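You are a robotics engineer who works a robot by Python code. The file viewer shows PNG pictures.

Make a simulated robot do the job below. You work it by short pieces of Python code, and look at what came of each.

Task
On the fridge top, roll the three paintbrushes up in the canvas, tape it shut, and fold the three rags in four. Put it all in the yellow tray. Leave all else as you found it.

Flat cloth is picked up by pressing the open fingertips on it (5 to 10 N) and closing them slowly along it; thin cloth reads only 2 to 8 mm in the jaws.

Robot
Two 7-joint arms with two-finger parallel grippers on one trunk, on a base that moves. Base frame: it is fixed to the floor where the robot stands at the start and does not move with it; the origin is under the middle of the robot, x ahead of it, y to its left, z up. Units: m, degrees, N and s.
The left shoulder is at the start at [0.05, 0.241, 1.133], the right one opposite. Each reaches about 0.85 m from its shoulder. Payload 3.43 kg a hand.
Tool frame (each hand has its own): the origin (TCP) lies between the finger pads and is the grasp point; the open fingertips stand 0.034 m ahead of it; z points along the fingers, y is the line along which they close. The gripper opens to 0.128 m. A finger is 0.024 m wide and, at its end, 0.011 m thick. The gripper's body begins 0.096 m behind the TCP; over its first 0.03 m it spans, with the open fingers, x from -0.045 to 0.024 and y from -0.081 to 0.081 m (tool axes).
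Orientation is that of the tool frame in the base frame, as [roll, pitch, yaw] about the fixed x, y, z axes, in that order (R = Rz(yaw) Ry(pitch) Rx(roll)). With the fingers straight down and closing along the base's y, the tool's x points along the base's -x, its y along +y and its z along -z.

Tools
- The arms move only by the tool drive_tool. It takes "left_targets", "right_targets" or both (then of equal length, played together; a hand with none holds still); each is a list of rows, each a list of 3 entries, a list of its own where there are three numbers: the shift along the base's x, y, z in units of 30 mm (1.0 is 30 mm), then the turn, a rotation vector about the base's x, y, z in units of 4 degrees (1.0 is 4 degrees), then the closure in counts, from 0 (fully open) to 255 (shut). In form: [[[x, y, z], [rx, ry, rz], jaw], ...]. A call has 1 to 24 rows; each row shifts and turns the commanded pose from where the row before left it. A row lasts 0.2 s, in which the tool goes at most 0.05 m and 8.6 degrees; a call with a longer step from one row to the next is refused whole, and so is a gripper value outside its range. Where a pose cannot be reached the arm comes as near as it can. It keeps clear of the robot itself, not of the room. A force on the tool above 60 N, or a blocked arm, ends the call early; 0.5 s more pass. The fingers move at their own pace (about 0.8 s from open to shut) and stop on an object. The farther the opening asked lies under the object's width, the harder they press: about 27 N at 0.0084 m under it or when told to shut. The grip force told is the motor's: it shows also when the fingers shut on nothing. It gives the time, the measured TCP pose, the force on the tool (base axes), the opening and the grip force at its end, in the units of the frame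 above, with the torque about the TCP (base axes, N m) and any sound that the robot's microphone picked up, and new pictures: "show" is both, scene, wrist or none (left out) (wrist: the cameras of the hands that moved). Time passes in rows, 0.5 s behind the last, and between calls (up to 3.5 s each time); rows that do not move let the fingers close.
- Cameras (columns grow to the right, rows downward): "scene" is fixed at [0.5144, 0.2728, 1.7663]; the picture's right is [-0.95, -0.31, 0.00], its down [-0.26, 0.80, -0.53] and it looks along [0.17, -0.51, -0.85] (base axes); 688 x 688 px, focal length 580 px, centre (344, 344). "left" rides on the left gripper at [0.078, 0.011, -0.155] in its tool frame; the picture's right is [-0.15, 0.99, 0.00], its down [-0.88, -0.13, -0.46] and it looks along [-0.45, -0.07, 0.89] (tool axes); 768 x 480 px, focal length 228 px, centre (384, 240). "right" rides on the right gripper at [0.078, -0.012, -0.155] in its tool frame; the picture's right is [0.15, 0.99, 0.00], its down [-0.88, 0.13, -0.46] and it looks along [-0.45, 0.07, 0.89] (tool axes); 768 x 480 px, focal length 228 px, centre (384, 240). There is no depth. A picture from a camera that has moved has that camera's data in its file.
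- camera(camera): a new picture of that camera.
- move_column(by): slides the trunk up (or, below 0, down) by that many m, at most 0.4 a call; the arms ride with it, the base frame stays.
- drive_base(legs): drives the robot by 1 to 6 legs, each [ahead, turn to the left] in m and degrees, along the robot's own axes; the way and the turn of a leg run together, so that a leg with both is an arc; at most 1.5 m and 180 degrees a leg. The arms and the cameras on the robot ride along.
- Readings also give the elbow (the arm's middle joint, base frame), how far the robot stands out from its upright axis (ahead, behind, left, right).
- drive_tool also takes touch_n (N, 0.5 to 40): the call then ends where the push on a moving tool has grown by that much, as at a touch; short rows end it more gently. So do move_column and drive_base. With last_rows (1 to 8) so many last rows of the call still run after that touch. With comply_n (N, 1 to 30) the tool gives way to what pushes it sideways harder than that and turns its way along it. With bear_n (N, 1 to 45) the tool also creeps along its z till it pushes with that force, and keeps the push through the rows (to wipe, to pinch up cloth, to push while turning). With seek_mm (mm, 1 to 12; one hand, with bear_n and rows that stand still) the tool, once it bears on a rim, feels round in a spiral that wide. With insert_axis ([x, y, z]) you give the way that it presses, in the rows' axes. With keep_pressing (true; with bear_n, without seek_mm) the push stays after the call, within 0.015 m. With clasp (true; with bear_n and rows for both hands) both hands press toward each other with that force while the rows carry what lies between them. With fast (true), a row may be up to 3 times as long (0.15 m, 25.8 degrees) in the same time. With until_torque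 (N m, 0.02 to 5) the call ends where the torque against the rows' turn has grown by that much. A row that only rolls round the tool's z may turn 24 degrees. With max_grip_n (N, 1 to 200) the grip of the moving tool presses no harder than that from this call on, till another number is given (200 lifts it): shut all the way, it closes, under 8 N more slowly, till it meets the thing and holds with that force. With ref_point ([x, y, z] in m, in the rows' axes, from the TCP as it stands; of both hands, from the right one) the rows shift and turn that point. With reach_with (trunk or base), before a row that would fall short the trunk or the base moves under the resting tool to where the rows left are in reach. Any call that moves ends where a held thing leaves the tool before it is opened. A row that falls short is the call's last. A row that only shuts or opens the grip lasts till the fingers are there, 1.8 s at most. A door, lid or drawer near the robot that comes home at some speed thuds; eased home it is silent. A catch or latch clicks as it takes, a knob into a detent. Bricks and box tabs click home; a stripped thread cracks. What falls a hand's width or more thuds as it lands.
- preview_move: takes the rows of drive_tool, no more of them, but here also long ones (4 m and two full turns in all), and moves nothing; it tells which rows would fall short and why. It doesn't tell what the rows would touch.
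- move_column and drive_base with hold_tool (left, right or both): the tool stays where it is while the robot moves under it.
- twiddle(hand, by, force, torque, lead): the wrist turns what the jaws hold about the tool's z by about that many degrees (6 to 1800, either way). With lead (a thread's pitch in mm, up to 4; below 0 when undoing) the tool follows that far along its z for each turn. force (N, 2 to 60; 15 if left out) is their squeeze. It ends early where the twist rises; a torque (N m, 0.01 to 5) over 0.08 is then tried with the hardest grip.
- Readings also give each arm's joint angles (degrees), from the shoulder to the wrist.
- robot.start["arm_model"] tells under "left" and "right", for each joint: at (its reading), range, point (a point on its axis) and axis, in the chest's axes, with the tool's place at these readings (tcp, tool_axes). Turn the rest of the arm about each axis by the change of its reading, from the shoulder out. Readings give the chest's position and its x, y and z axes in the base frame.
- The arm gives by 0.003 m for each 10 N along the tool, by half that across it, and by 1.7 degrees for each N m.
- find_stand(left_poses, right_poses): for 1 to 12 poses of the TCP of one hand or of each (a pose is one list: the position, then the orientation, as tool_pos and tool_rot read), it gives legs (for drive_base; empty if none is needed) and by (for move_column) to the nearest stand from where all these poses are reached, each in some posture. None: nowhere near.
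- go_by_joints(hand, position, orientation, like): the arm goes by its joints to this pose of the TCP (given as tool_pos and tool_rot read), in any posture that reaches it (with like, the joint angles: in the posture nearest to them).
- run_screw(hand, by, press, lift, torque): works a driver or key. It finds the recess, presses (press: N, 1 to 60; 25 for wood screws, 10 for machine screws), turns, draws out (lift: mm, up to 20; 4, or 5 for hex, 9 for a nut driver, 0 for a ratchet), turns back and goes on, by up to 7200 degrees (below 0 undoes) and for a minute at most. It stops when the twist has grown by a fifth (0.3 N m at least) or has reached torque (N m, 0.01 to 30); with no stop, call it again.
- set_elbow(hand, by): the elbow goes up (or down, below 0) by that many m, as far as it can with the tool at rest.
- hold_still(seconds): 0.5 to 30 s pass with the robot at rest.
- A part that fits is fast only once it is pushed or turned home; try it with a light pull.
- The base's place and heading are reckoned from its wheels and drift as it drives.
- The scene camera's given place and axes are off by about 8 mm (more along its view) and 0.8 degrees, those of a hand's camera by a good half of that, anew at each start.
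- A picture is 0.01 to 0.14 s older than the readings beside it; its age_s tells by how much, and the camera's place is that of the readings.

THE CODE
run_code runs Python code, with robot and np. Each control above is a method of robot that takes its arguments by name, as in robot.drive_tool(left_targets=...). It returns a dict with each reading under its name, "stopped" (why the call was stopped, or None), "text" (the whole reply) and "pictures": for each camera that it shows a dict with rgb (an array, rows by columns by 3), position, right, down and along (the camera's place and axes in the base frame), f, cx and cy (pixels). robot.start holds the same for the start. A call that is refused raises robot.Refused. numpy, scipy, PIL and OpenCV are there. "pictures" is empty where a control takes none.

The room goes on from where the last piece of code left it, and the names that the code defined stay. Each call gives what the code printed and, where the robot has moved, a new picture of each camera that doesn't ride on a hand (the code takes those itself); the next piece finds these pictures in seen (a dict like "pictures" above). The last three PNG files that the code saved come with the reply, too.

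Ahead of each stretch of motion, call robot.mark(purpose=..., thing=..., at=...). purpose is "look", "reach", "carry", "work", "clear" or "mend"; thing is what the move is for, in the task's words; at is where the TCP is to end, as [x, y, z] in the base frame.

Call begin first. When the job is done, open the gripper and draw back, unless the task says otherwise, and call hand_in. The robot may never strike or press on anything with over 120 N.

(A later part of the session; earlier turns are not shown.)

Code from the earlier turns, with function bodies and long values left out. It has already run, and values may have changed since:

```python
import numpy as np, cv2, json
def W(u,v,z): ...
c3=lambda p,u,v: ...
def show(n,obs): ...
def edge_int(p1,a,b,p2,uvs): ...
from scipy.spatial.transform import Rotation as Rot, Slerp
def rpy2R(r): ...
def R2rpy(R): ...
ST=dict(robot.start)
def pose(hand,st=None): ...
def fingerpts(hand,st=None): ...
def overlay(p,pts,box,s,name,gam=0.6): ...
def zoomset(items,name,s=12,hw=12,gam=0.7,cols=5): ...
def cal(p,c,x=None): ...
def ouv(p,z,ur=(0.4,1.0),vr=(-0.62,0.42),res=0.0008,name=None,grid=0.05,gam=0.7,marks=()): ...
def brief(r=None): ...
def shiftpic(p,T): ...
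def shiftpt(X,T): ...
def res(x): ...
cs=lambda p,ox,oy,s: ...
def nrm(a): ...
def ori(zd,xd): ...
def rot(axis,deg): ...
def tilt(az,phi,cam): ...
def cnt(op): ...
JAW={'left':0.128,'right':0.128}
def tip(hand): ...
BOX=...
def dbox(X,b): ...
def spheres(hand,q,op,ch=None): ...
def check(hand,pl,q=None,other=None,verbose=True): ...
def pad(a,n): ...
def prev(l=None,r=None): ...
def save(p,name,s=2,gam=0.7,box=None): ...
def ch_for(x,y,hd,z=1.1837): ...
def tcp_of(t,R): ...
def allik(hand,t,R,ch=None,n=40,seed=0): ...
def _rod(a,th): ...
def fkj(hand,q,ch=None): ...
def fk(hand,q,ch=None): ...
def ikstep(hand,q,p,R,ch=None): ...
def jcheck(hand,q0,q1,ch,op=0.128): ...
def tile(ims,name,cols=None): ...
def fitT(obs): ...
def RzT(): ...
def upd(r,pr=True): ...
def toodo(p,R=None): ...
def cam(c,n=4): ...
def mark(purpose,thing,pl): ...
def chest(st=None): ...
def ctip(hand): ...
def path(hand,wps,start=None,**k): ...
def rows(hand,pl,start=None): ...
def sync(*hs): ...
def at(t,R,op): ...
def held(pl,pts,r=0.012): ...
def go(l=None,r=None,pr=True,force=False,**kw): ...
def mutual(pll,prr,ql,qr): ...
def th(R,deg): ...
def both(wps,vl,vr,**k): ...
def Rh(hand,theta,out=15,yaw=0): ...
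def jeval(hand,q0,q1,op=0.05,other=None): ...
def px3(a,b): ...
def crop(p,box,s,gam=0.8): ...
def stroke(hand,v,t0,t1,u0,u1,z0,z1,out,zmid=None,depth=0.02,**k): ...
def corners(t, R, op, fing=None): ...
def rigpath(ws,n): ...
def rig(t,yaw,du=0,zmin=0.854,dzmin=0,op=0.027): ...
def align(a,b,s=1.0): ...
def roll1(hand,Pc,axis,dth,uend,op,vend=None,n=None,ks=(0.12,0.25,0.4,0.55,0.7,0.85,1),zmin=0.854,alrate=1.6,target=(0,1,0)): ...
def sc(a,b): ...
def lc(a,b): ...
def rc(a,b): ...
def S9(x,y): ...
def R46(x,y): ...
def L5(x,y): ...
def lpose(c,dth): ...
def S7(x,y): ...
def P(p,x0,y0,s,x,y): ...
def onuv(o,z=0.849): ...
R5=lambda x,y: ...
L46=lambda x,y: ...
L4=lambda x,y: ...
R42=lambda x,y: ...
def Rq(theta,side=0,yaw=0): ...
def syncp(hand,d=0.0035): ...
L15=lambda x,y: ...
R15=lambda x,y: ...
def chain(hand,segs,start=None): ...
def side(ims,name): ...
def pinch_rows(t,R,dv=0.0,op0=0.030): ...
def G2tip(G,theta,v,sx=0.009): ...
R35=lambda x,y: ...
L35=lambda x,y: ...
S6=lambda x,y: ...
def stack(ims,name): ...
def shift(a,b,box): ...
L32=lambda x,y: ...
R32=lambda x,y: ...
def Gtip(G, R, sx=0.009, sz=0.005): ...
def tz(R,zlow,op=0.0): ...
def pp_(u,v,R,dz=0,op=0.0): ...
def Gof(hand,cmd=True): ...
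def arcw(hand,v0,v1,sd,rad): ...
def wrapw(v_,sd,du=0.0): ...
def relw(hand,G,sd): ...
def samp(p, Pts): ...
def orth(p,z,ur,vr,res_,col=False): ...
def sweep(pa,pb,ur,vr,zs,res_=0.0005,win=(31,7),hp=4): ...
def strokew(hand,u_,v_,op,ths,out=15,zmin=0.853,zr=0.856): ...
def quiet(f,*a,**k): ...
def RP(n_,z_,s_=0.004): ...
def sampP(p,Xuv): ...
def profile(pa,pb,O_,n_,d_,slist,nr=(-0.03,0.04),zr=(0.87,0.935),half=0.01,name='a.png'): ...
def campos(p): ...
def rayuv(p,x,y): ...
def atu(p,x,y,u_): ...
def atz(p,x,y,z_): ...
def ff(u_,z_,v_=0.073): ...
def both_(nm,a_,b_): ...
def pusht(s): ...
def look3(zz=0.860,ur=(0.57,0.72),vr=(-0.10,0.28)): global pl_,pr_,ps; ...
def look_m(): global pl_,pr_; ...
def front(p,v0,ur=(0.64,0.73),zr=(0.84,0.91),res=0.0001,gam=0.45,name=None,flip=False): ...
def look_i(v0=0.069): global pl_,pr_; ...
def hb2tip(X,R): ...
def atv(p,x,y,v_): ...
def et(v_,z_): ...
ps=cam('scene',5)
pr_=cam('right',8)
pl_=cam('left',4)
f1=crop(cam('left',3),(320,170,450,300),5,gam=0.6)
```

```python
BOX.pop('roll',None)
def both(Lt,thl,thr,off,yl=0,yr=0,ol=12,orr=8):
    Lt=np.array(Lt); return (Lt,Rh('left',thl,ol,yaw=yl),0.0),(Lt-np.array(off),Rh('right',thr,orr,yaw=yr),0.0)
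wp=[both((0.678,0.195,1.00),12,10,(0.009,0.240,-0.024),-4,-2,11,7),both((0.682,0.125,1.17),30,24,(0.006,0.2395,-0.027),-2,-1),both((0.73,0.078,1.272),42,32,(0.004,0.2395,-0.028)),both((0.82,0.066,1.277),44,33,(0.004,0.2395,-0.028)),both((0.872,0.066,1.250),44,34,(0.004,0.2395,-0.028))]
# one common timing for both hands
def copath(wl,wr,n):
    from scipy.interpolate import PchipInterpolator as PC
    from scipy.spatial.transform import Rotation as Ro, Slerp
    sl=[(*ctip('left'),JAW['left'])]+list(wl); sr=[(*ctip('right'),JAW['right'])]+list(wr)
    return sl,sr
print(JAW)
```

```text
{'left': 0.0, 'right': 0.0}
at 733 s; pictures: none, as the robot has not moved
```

```python
def path2(wl,wr,n=None,vmax=0.032,wmax=6.5,sl=None,sr=None):
    from scipy.interpolate import PchipInterpolator
    A=[sl or (*ctip('left'),JAW['left'])]+list(wl); B=[sr or (*ctip('right'),JAW['right'])]+list(wr)
    dt=[max(max(np.linalg.norm(np.array(X[i+1][0])-X[i][0])/vmax,np.degrees(Rot.from_matrix(X[i+1][1]@X[i][1].T).magnitude())/wmax) for X in (A,B)) for i in range(len(wl))]
    T=np.r_[0,np.cumsum(np.maximum(dt,0.3))]
    N=n or int(np.ceil(T[-1]+2)); w=np.ones(N)
    if N>=4: w[0]=w[-1]=0.35; w[1]=w[-2]=0.75
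    s=np.minimum(np.cumsum(w)/w.sum()*T[-1],T[-1]); s[-1]=T[-1]; outs=[]
    for X in (A,B):
        f=PchipInterpolator(T,np.array([x[0] for x in X],float)); sp=Slerp(T,Rot.from_matrix(np.array([x[1] for x in X])))
        outs.append([at(f(x),sp(x).as_matrix(),float(np.interp(x,T,[y[2] for y in X]))) for x in s])
    return outs
pll,prr=path2([w[0] for w in wp],[w[1] for w in wp],n=24)
ql=check('left',pll); qr=check('right',prr); mutual(pll,prr,ql,qr)
mark('carry','canvas roll',pll)
r=go(l=pll,r=prr)
ps=cam('scene',5); pl_=cam('left',4); pr_=cam('right',4)
ouv(ps,1.22,ur=(0.78,1.05),vr=(-0.26,0.2),res=0.0004,name='a.png',grid=0.02); save(pl_,'b.png',2); save(pr_,'c.png',2)
```

```text
left 24 rows err 0.0002 q_end [116, 0, -101, 34, 102, -61, -61] elb [0.43 0.26 1.36] wrist [0.69 0.12 1.44]
   near: {}
right 24 rows err 0.0001 q_end [118, 15, -95, 26, 99, -81, -77] elb [ 0.45 -0.26  1.37] wrist [ 0.72 -0.21  1.5 ]
   near: {}
   mutual (0.188, 'body', 'body', 0)
left tip [0.8716 0.0663 1.2496] z [ 0.68 -0.2  -0.71] x [ 0.14  0.98 -0.15] open 0.0137 g 7.5 F [-1.6  1.5 -0.3] elb [0.44 0.26 1.35] q [115, 0, -99, 35, 99, -62, -61]
right tip [ 0.8681 -0.1737  1.2783] z [ 0.56  0.14 -0.82] x [ 0.08 -0.99 -0.12] open 0.0048 g 6.7 F [-1.7 -1.3  1.4] elb [ 0.45 -0.26  1.36] q [117, 15, -90, 26, 95, -82, -77]
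t 738.6 chest [ 0.1193 -0.0016  1.2239]
  > left joints allow a turn about the tool's z of: [110.0, -230.0]
  > right joints allow a turn about the tool's z of: [250.0, -90.0]
  > stops so far: 1
at 739 s; pictures: scene, a.png, b.png, c.png
```

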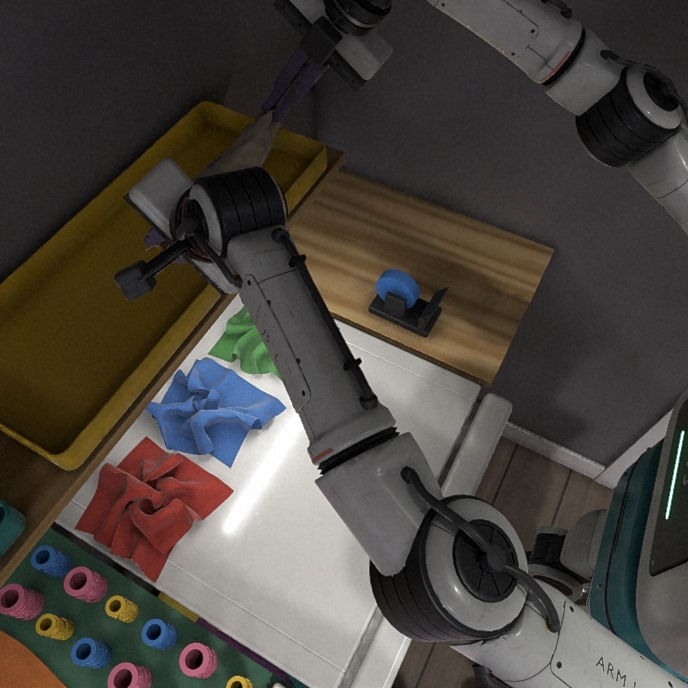

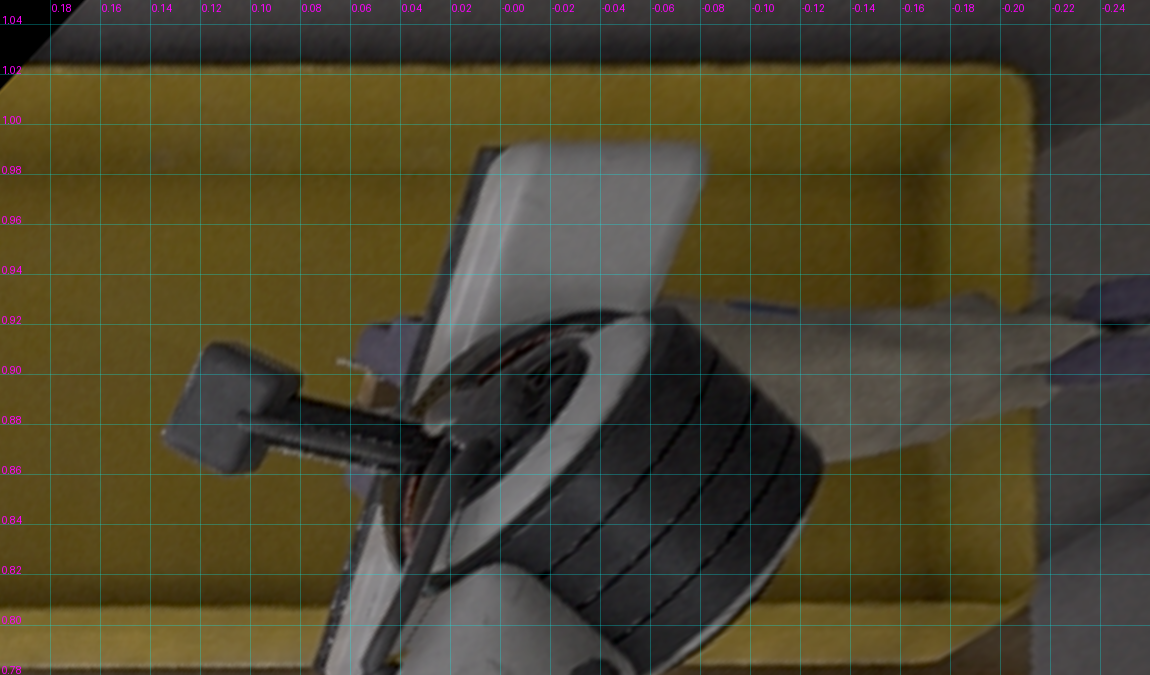

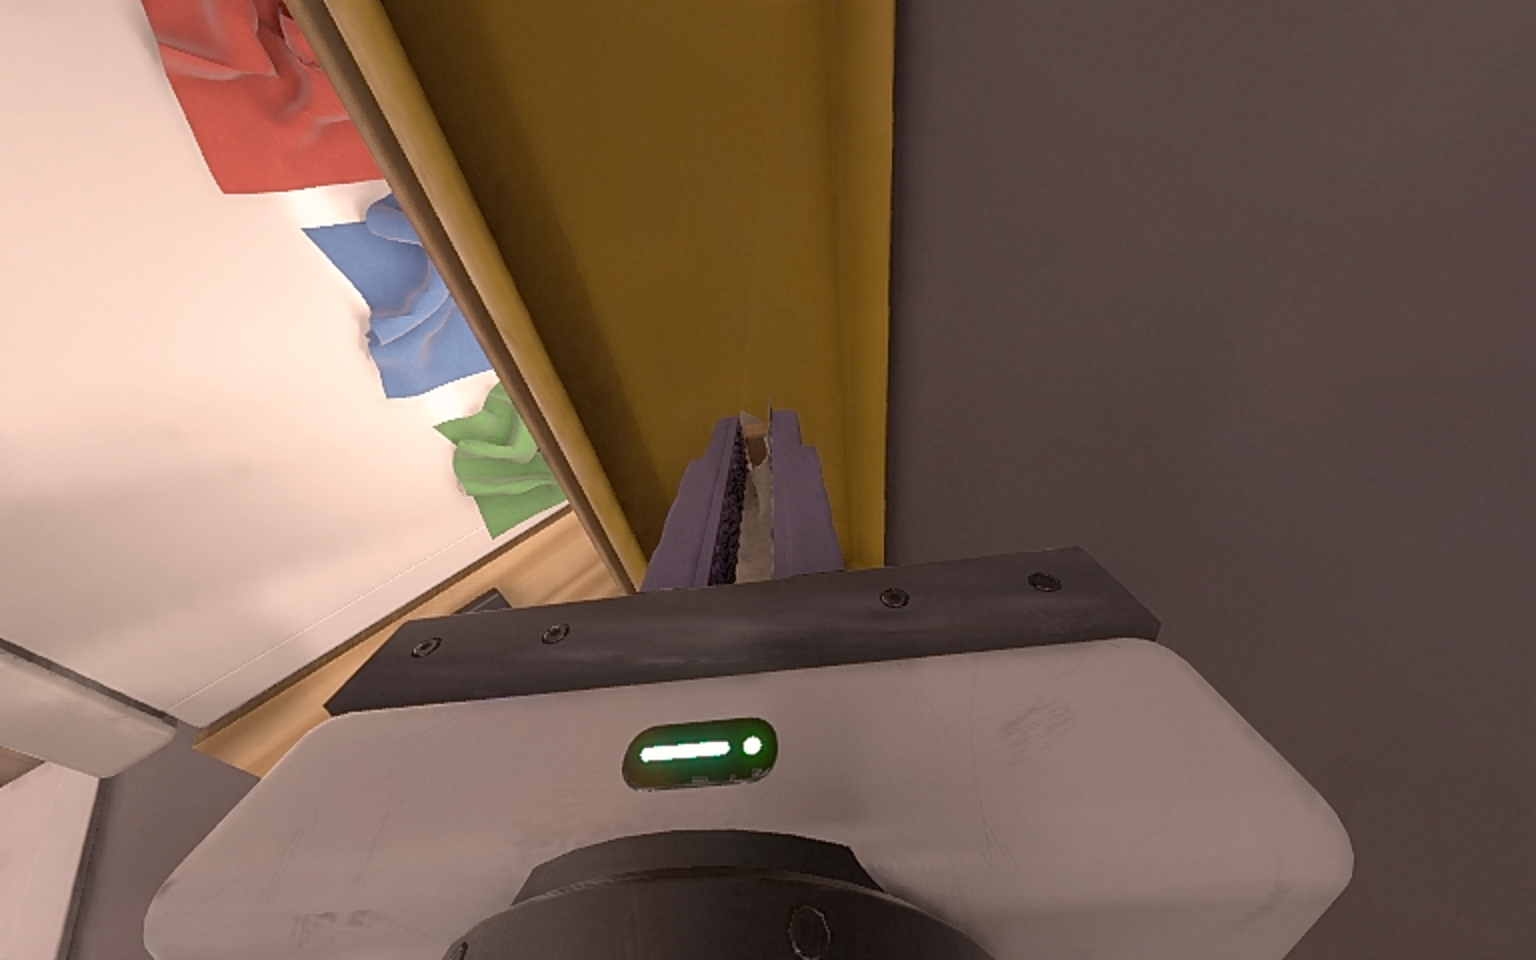

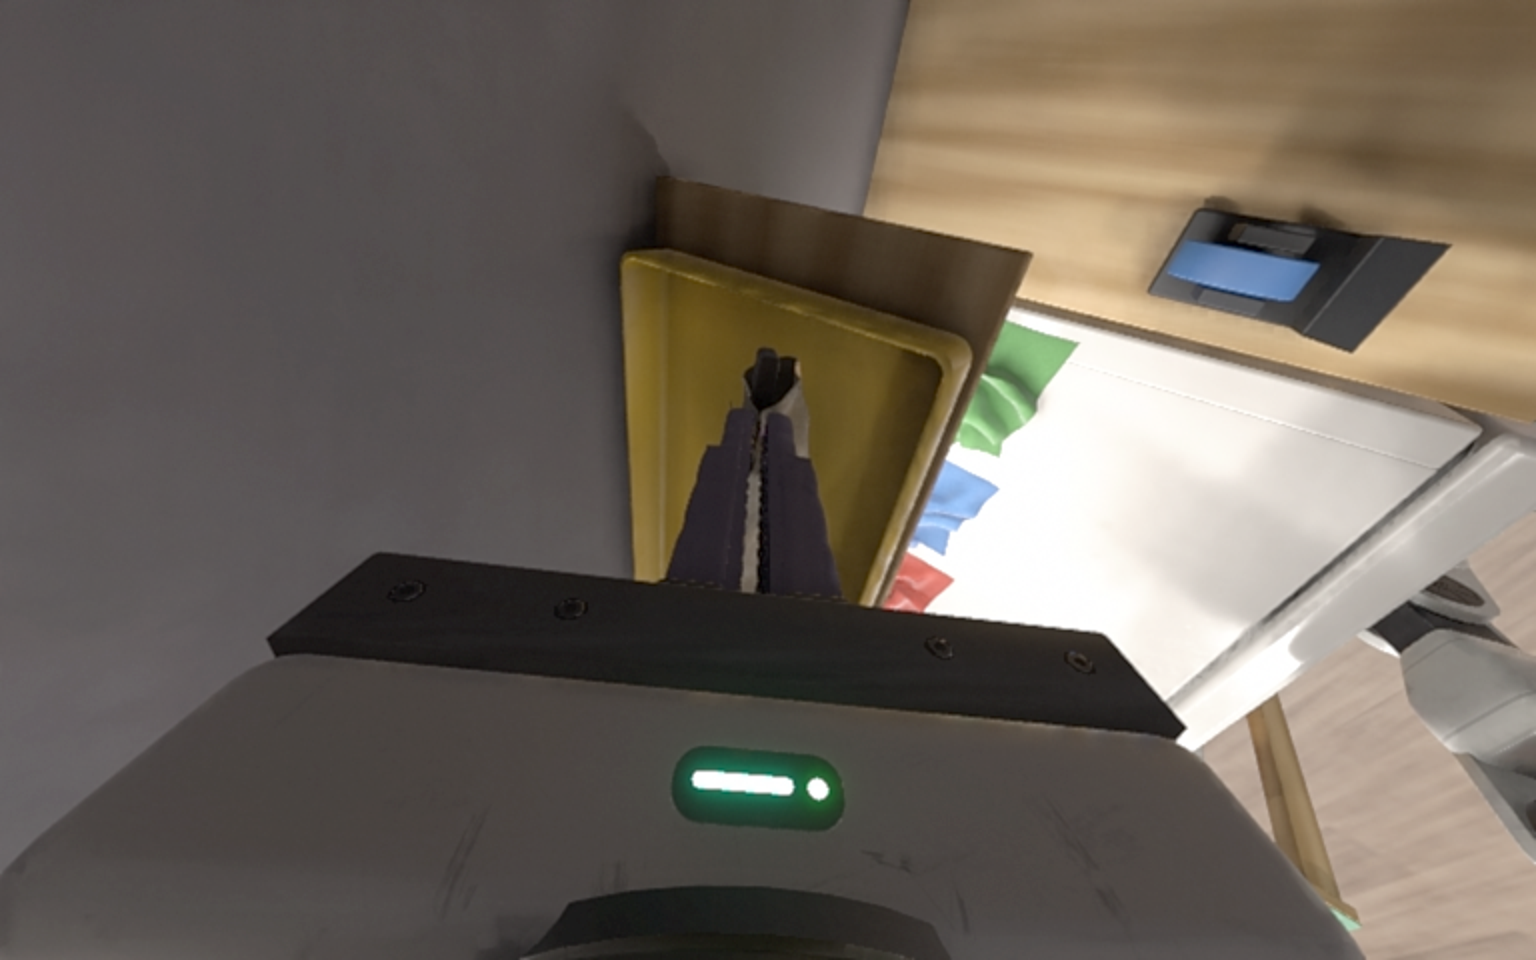

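```python
print(BOX)
ps=cam('scene',1); pl_=cam('left',1); pr_=cam('right',1)
save(ps,'a.png',2); save(pl_,'b.png',2); save(pr_,'c.png',2)
print(tip('left'),tip('right'))
```

```text
{'shelf': ([0.8, -0.26, 1.155], [1.1, 1.0, 1.177]), 'traywall': ([0.811, -0.222, 1.17], [0.82, 0.325, 1.22]), 'wall': ([-1, -1, 0], [2, -0.557, 3]), 'back': ([1.025, -1, 0], [2, 2, 3]), 'fridge': ([0.41, -0.19, 0], [1.1, 0.37, 0.846]), 'side': ([0.465, -0.56, 0.8], [1.1, -0.19, 0.843]), 'disp': ([0.65, -0.295, 0.8], [0.74, -0.22, 0.95]), 'pegs': ([0.17, 0.385, 0], [1.0, 0.6, 0.915]), 'teal': ([0.81, 0.38, 1.17], [1.03, 0.8, 1.28]), 'rags': ([0.755, -0.175, 0.8], [1.0, 0.37, 0.892])}
(array([0.87155868, 0.06634962, 1.24962215]), array([[ 0.31580842,  0.70936697,  0.63012978],
       [ 0.93696543, -0.12849119, -0.32493967],
       [-0.14953534,  0.69302851, -0.70523093]])) (array([ 0.86806101, -0.1737348 ,  1.27833773]), array([[-0.10599718, -0.81336597,  0.57201433],
       [-0.98749812,  0.15359974,  0.03542007],
       [-0.11667074, -0.56110865, -0.81947851]]))
at 739 s; pictures: a.png, b.png, c.png
```

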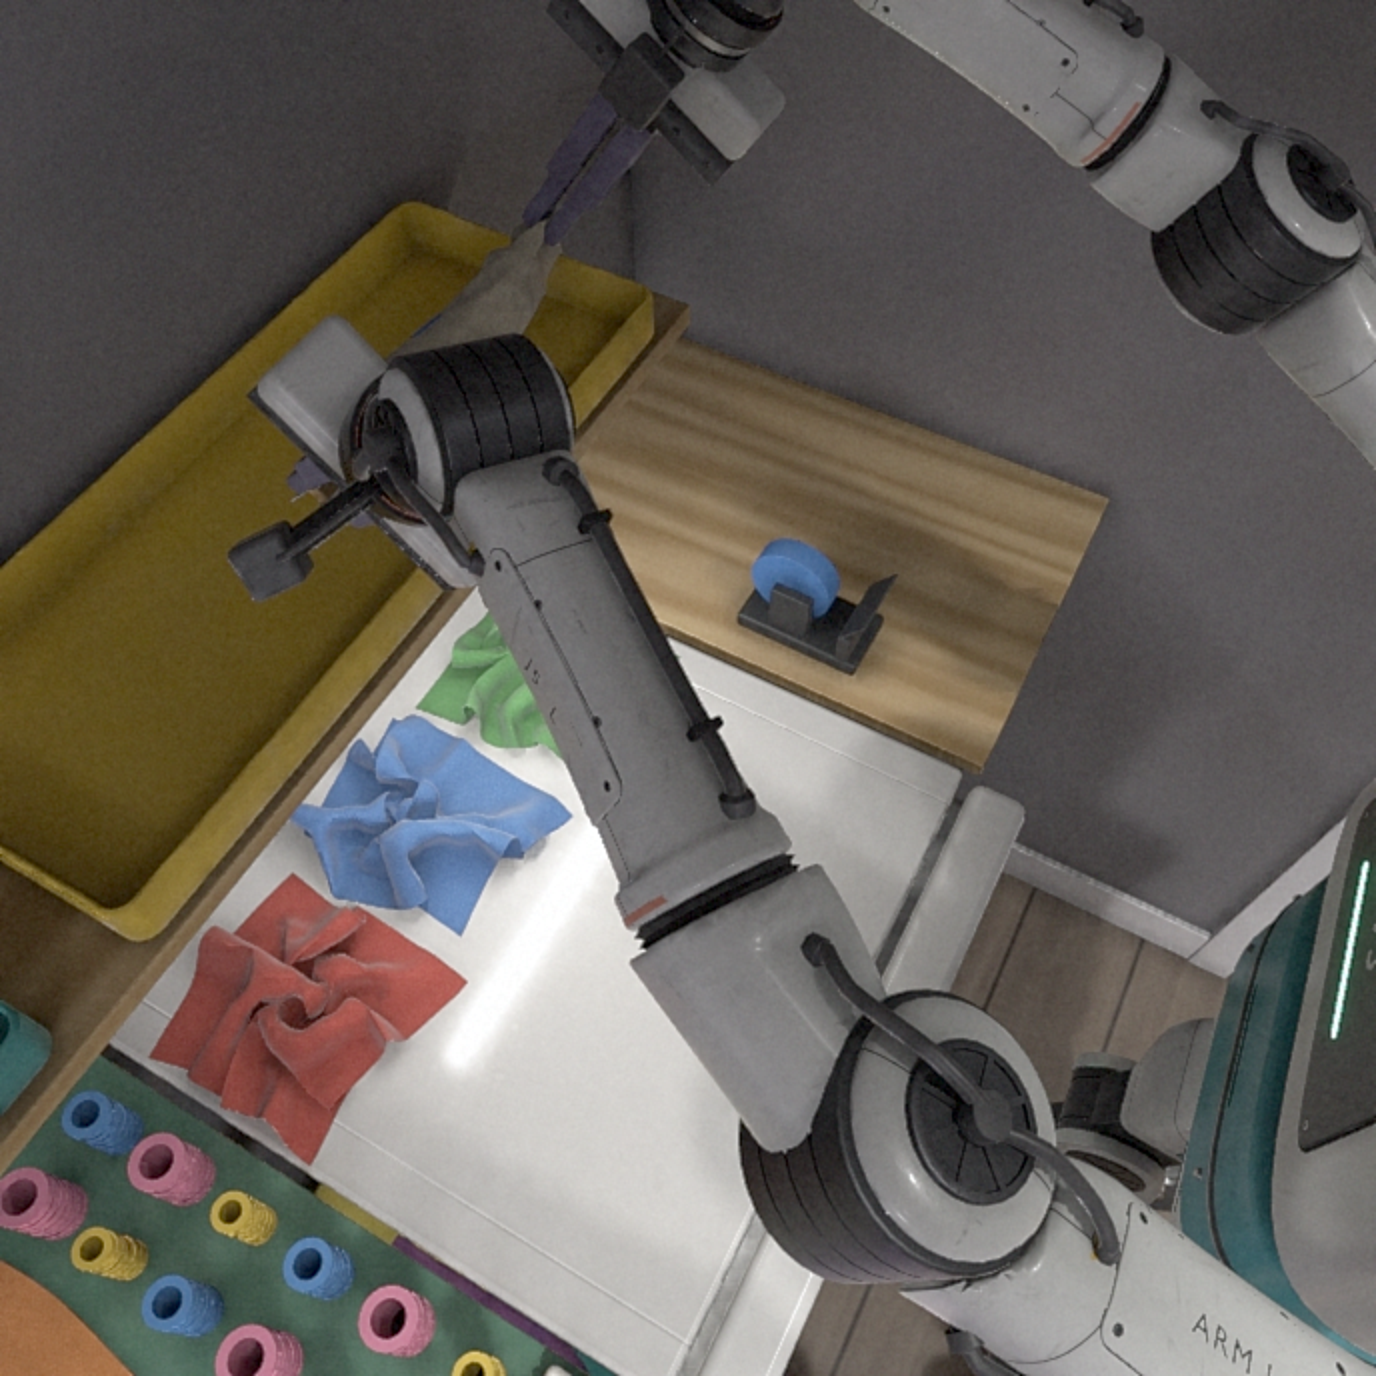

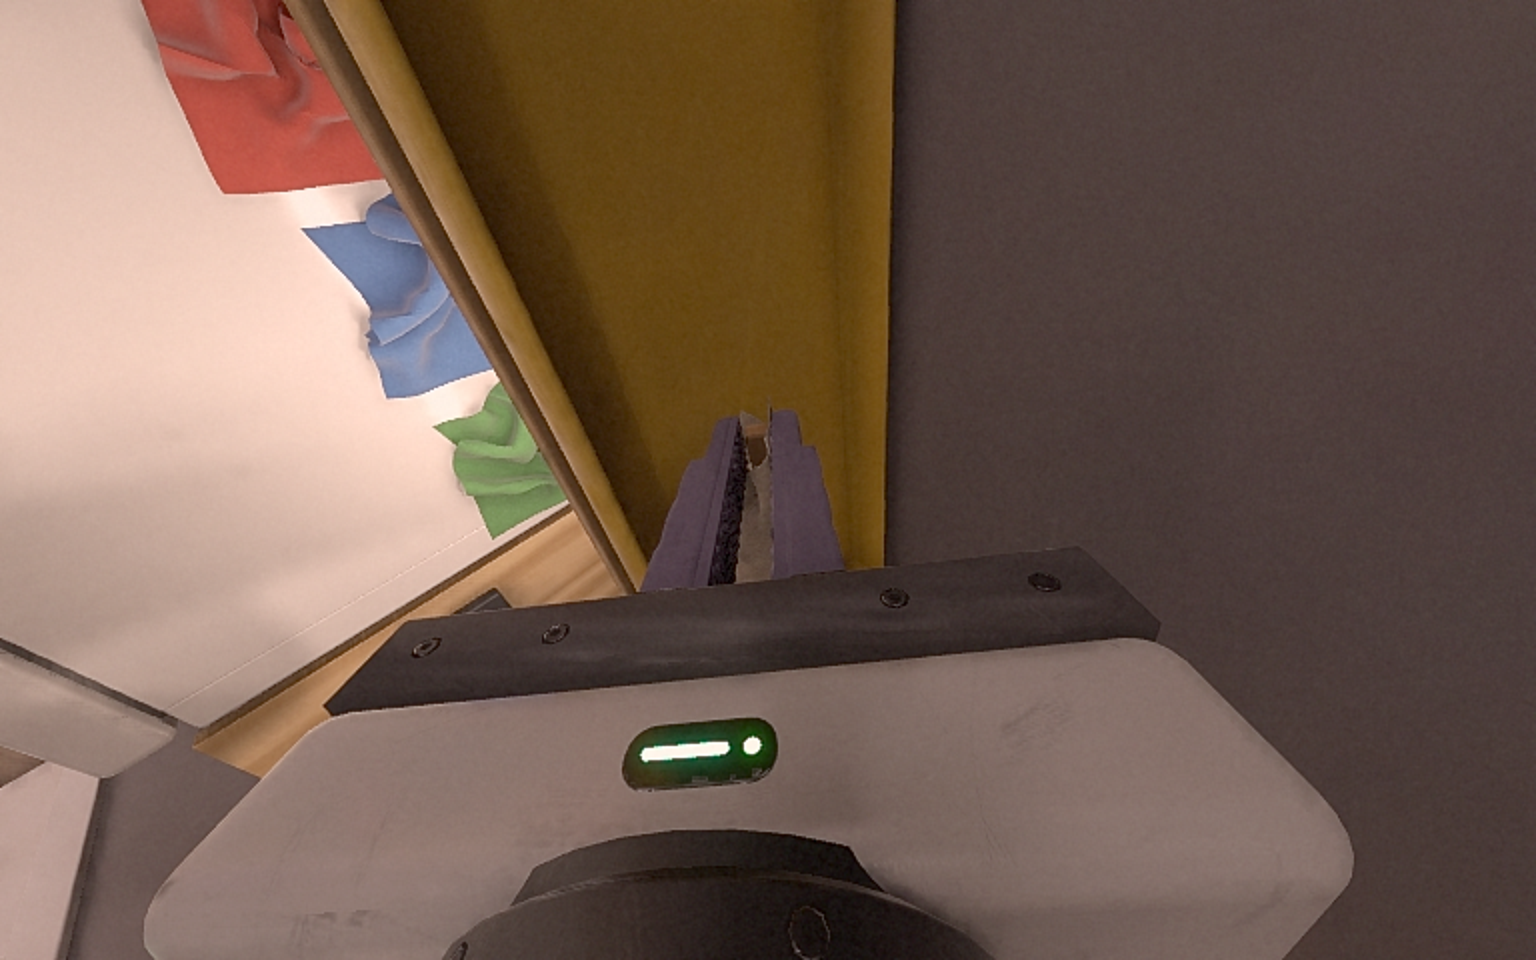

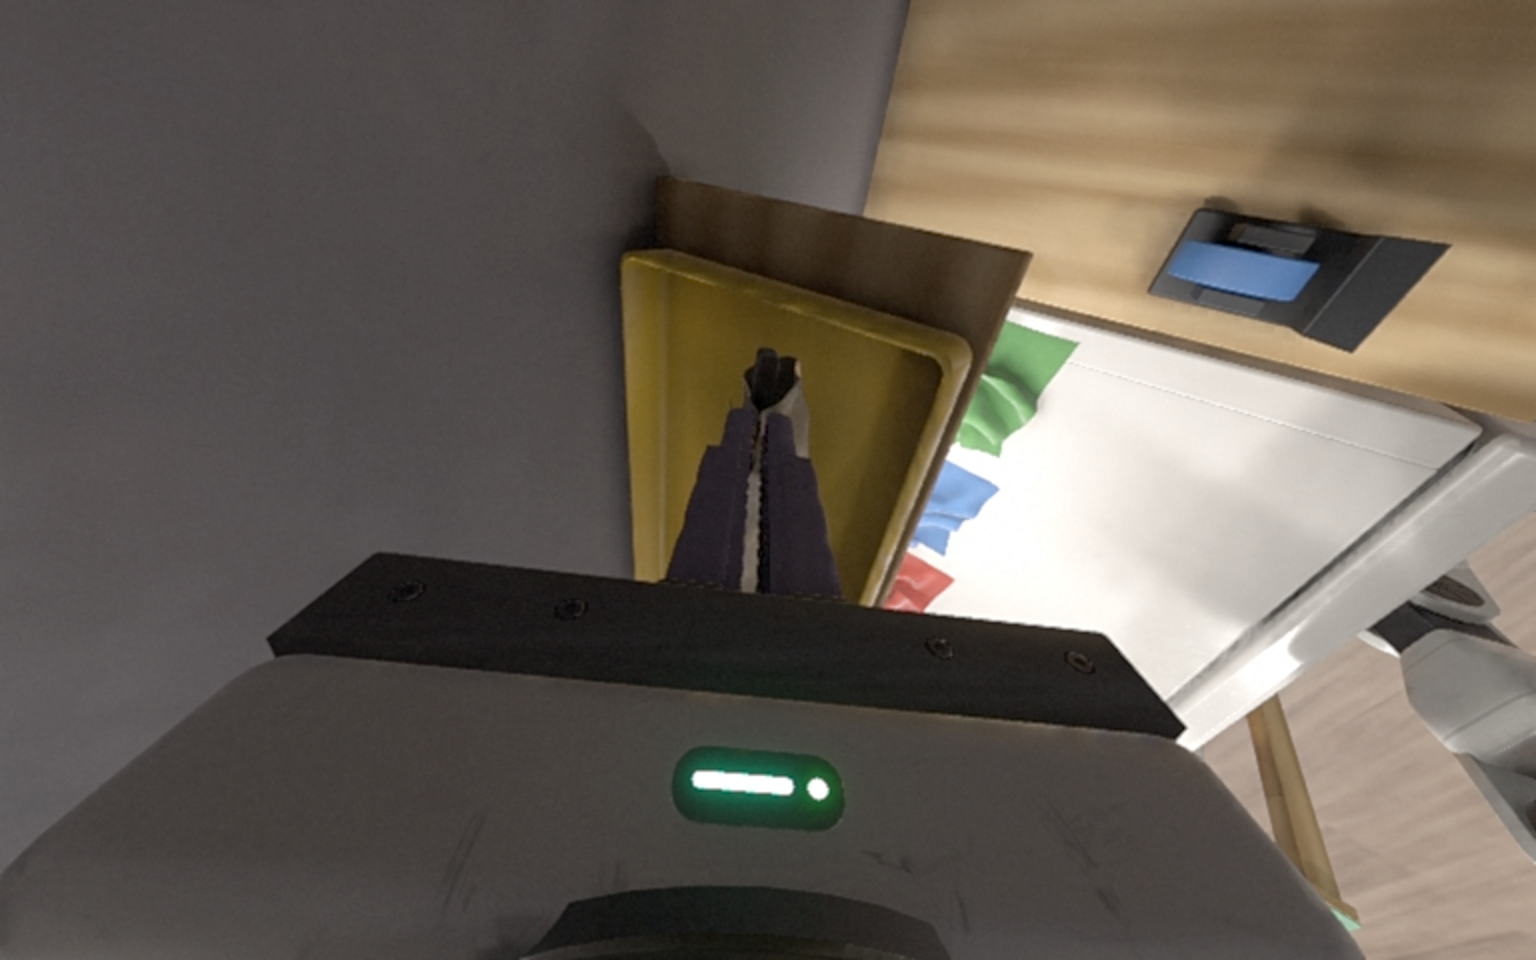

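```python
RL=Rh('left',44,12); RR=Rh('right',34,8)
print(JAW, ctip('left')[0], ctip('right')[0])
pll,prr=path2([(np.array([0.874,0.071,1.203]),RL,0.0)],[(np.array([0.869,-0.169,1.229]),RR,0.0)],n=7)
ql=check('left',pll); qr=check('right',prr)
print(corners(np.array([0.874,0.071,1.203]),RL,0.014)[:,2].min())
mark('carry','canvas roll with the paintbrushes',pll)
r=go(l=pll,r=prr,touch_n=7)
ps=cam('scene',3); pl_=cam('left',3); pr_=cam('right',3)
save(ps,'a.png',4,box=(80,60,380,320)); save(pl_,'b.png',4,box=(250,100,520,320)); save(pr_,'c.png',4,box=(250,80,520,320))
```

```text
{'left': 0.0, 'right': 0.0} [0.872 0.066 1.25 ] [ 0.868  -0.1735  1.278 ]
left 7 rows err 0.0002 q_end [112, 5, -101, 45, 96, -57, -55] elb [0.44 0.29 1.34] wrist [0.69 0.13 1.39]
   near: {'traywall': (0.009, 'fing', 6)}
right 7 rows err 0.0002 q_end [113, 23, -91, 42, 93, -77, -69] elb [ 0.46 -0.3   1.34] wrist [ 0.72 -0.21  1.45]
   near: {'traywall': (0.043, 'fing', 6)}
1.1887014394818072
left tip [0.8747 0.0718 1.2039] z [ 0.68 -0.2  -0.7 ] x [ 0.14  0.98 -0.15] open 0.0135 g 7.0 F [-0.5  2.6  3.5] elb [0.44 0.29 1.34] q [113, 5, -102, 45, 97, -56, -54]
right tip [ 0.8689 -0.1692  1.2293] z [ 0.56  0.14 -0.82] x [ 0.08 -0.99 -0.12] open 0.005 g 6.3 F [-1.5 -2.1  2.6] elb [ 0.46 -0.3   1.34] q [114, 23, -94, 42, 95, -76, -68]
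t 741.2 chest [ 0.1193 -0.0014  1.2244]
  > left joints allow a turn about the tool's z of: [110.0, -230.0]
  > right joints allow a turn about the tool's z of: [240.0, -100.0]
  > stops so far: 1
at 741 s; pictures: scene, a.png, b.png, c.png
```

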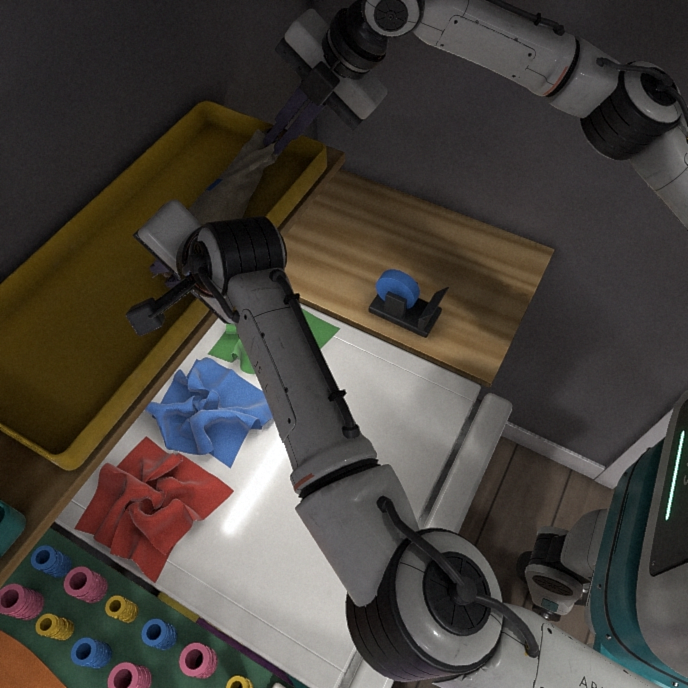

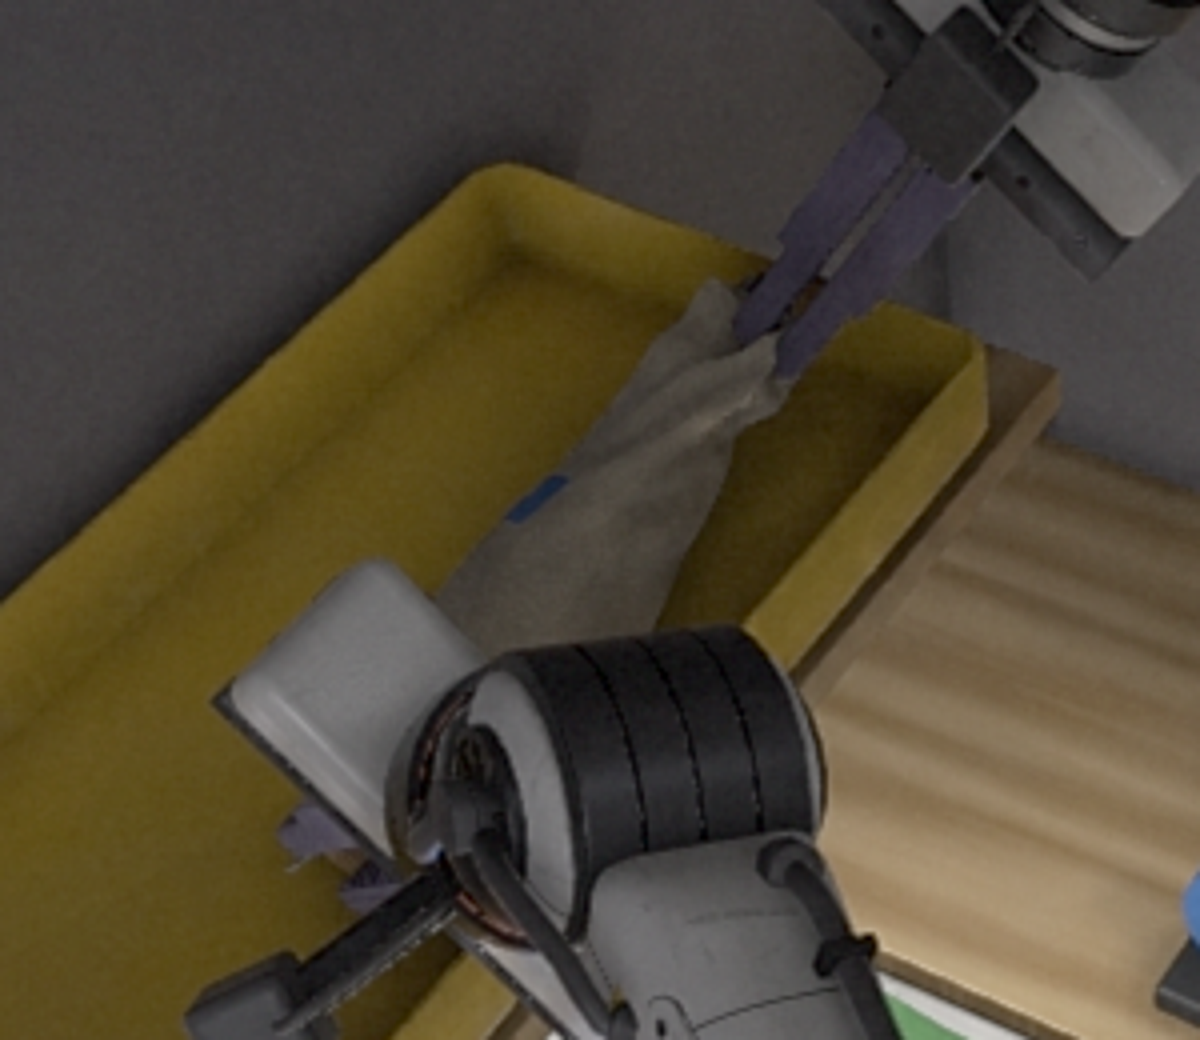

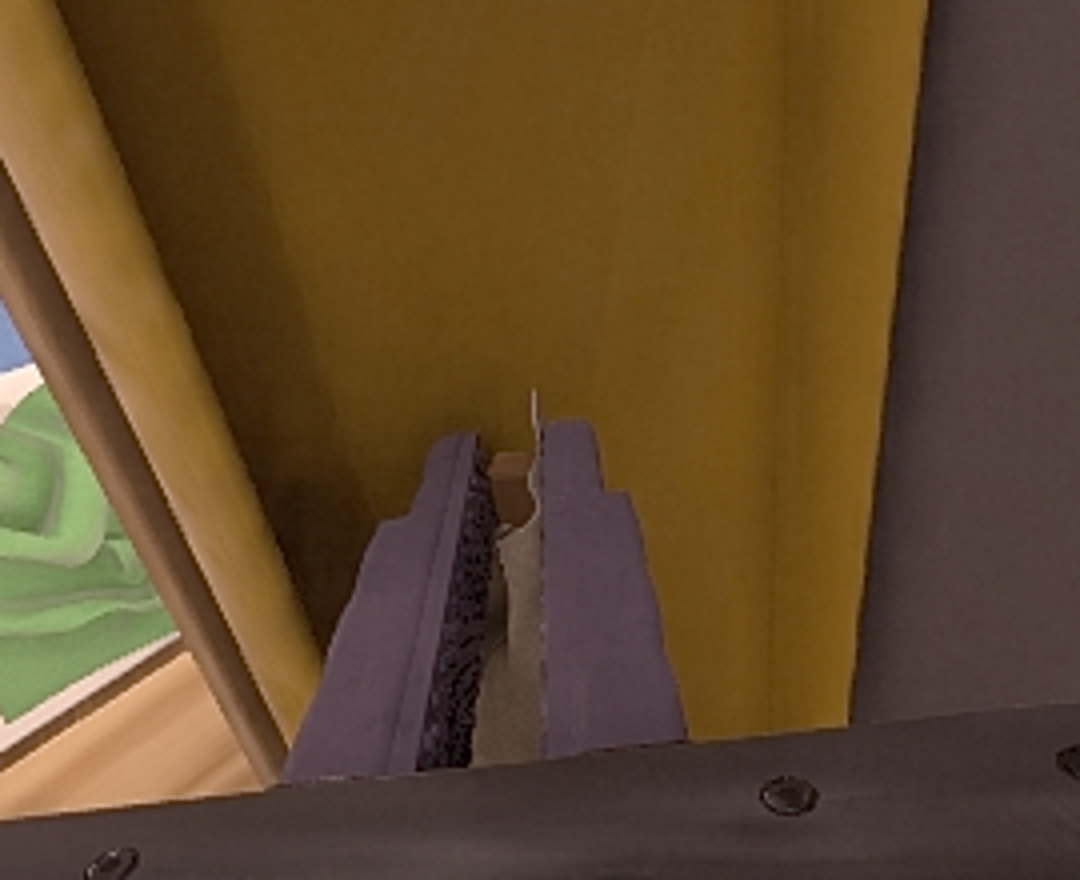

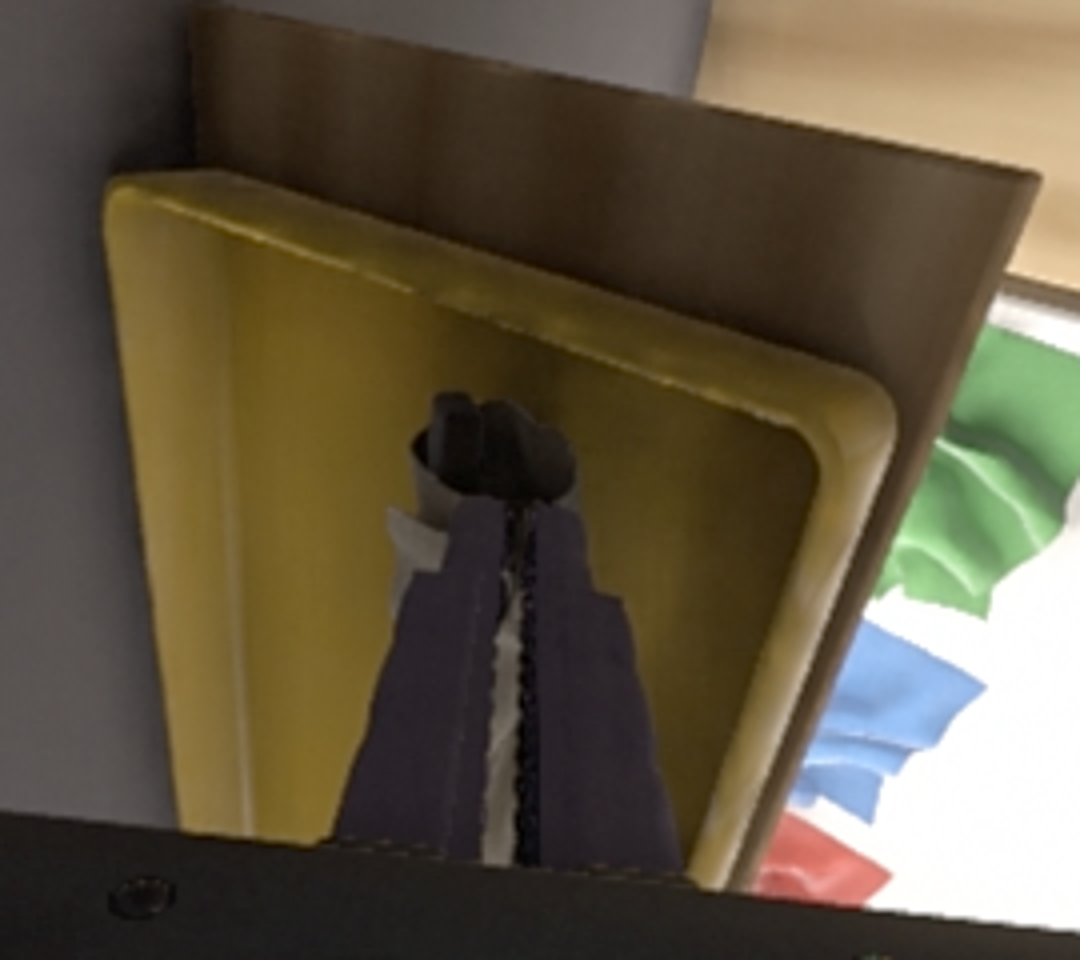

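```python
tl=np.array([0.874,0.071,1.203]); tr=np.array([0.869,-0.169,1.229])
pll=[at(tl+[0,0,-0.001],RL,0),at(tl+[0.001,0,-0.001],RL,0.0),at(tl+[0.002,0,0.0],RL,0.024),at(tl+[0.003,0,0.001],RL,0.030),at(tl+[0.004,0,0.002],RL,0.030),at(tl+[0.004,0.001,0.003],RL,0.030),at(tl+[0.004,0.002,0.004],RL,0.030)]
prr=[at(tr+[0,0,-0.005],RR,0),at(tr+[0,0,-0.009],RR,0),at(tr+[0,0,-0.0095],RR,0.016),at(tr+[0,0,-0.009],RR,0.022),at(tr+[0,0,-0.008],RR,0.022),at(tr+[0,0,-0.007],RR,0.022),at(tr+[0,0,-0.006],RR,0.022)]
l2,r2=path2([(tl+[0.0,0.016,0.025],RL,0.030),(tl+[-0.02,0.04,0.065],RL,0.03)],[(tr+[-0.006,0,0.016],RR,0.022),(tr+[-0.025,0,0.05],RR,0.022)],n=6,sl=(tl+[0.004,0.002,0.004],RL,0.03),sr=(tr+[0,0,-0.006],RR,0.022))
pll+=l2; prr+=r2
ql=check('left',pll); qr=check('right',prr)
mark('clear','canvas roll with the paintbrushes',pll)
r=go(l=pll,r=prr)
ps=cam('scene',5); pl_=cam('left',3); pr_=cam('right',3)
save(ps,'a.png',4,box=(80,60,380,320)); save(pl_,'b.png',4,box=(250,100,520,320)); save(pr_,'c.png',4,box=(250,80,520,320))
```

```text
left 13 rows err 0.0001 q_end [118, 10, -100, 47, 100, -63, -59] elb [0.42 0.31 1.37] wrist [0.67 0.17 1.46]
   near: {'shelf': (0.042, 'fing', 3), 'traywall': (-0.001, 'fing', 3)}
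right 13 rows err 0.0002 q_end [120, 23, -93, 43, 97, -81, -68] elb [ 0.44 -0.3   1.37] wrist [ 0.69 -0.21  1.5 ]
   near: {'traywall': (0.028, 'fing', 3)}
left tip [0.8541 0.1118 1.2681] z [ 0.68 -0.21 -0.71] x [ 0.14  0.98 -0.15] open 0.0306 g 0.1 F [-0.9  1.6  0.3] elb [0.42 0.31 1.37] q [119, 10, -100, 46, 100, -63, -59]
right tip [ 0.8443 -0.1695  1.2797] z [ 0.56  0.14 -0.82] x [ 0.08 -0.99 -0.12] open 0.0219 g 0.0 F [-1.5 -2.1  2.6] elb [ 0.44 -0.31  1.37] q [119, 23, -92, 43, 95, -82, -68]
t 744.4 chest [ 0.1195 -0.0014  1.2244]
  > left joints allow a turn about the tool's z of: [110.0, -230.0]
  > right joints allow a turn about the tool's z of: [240.0, -100.0]
  > stops so far: 1
at 744 s; pictures: scene, a.png, b.png, c.png
```

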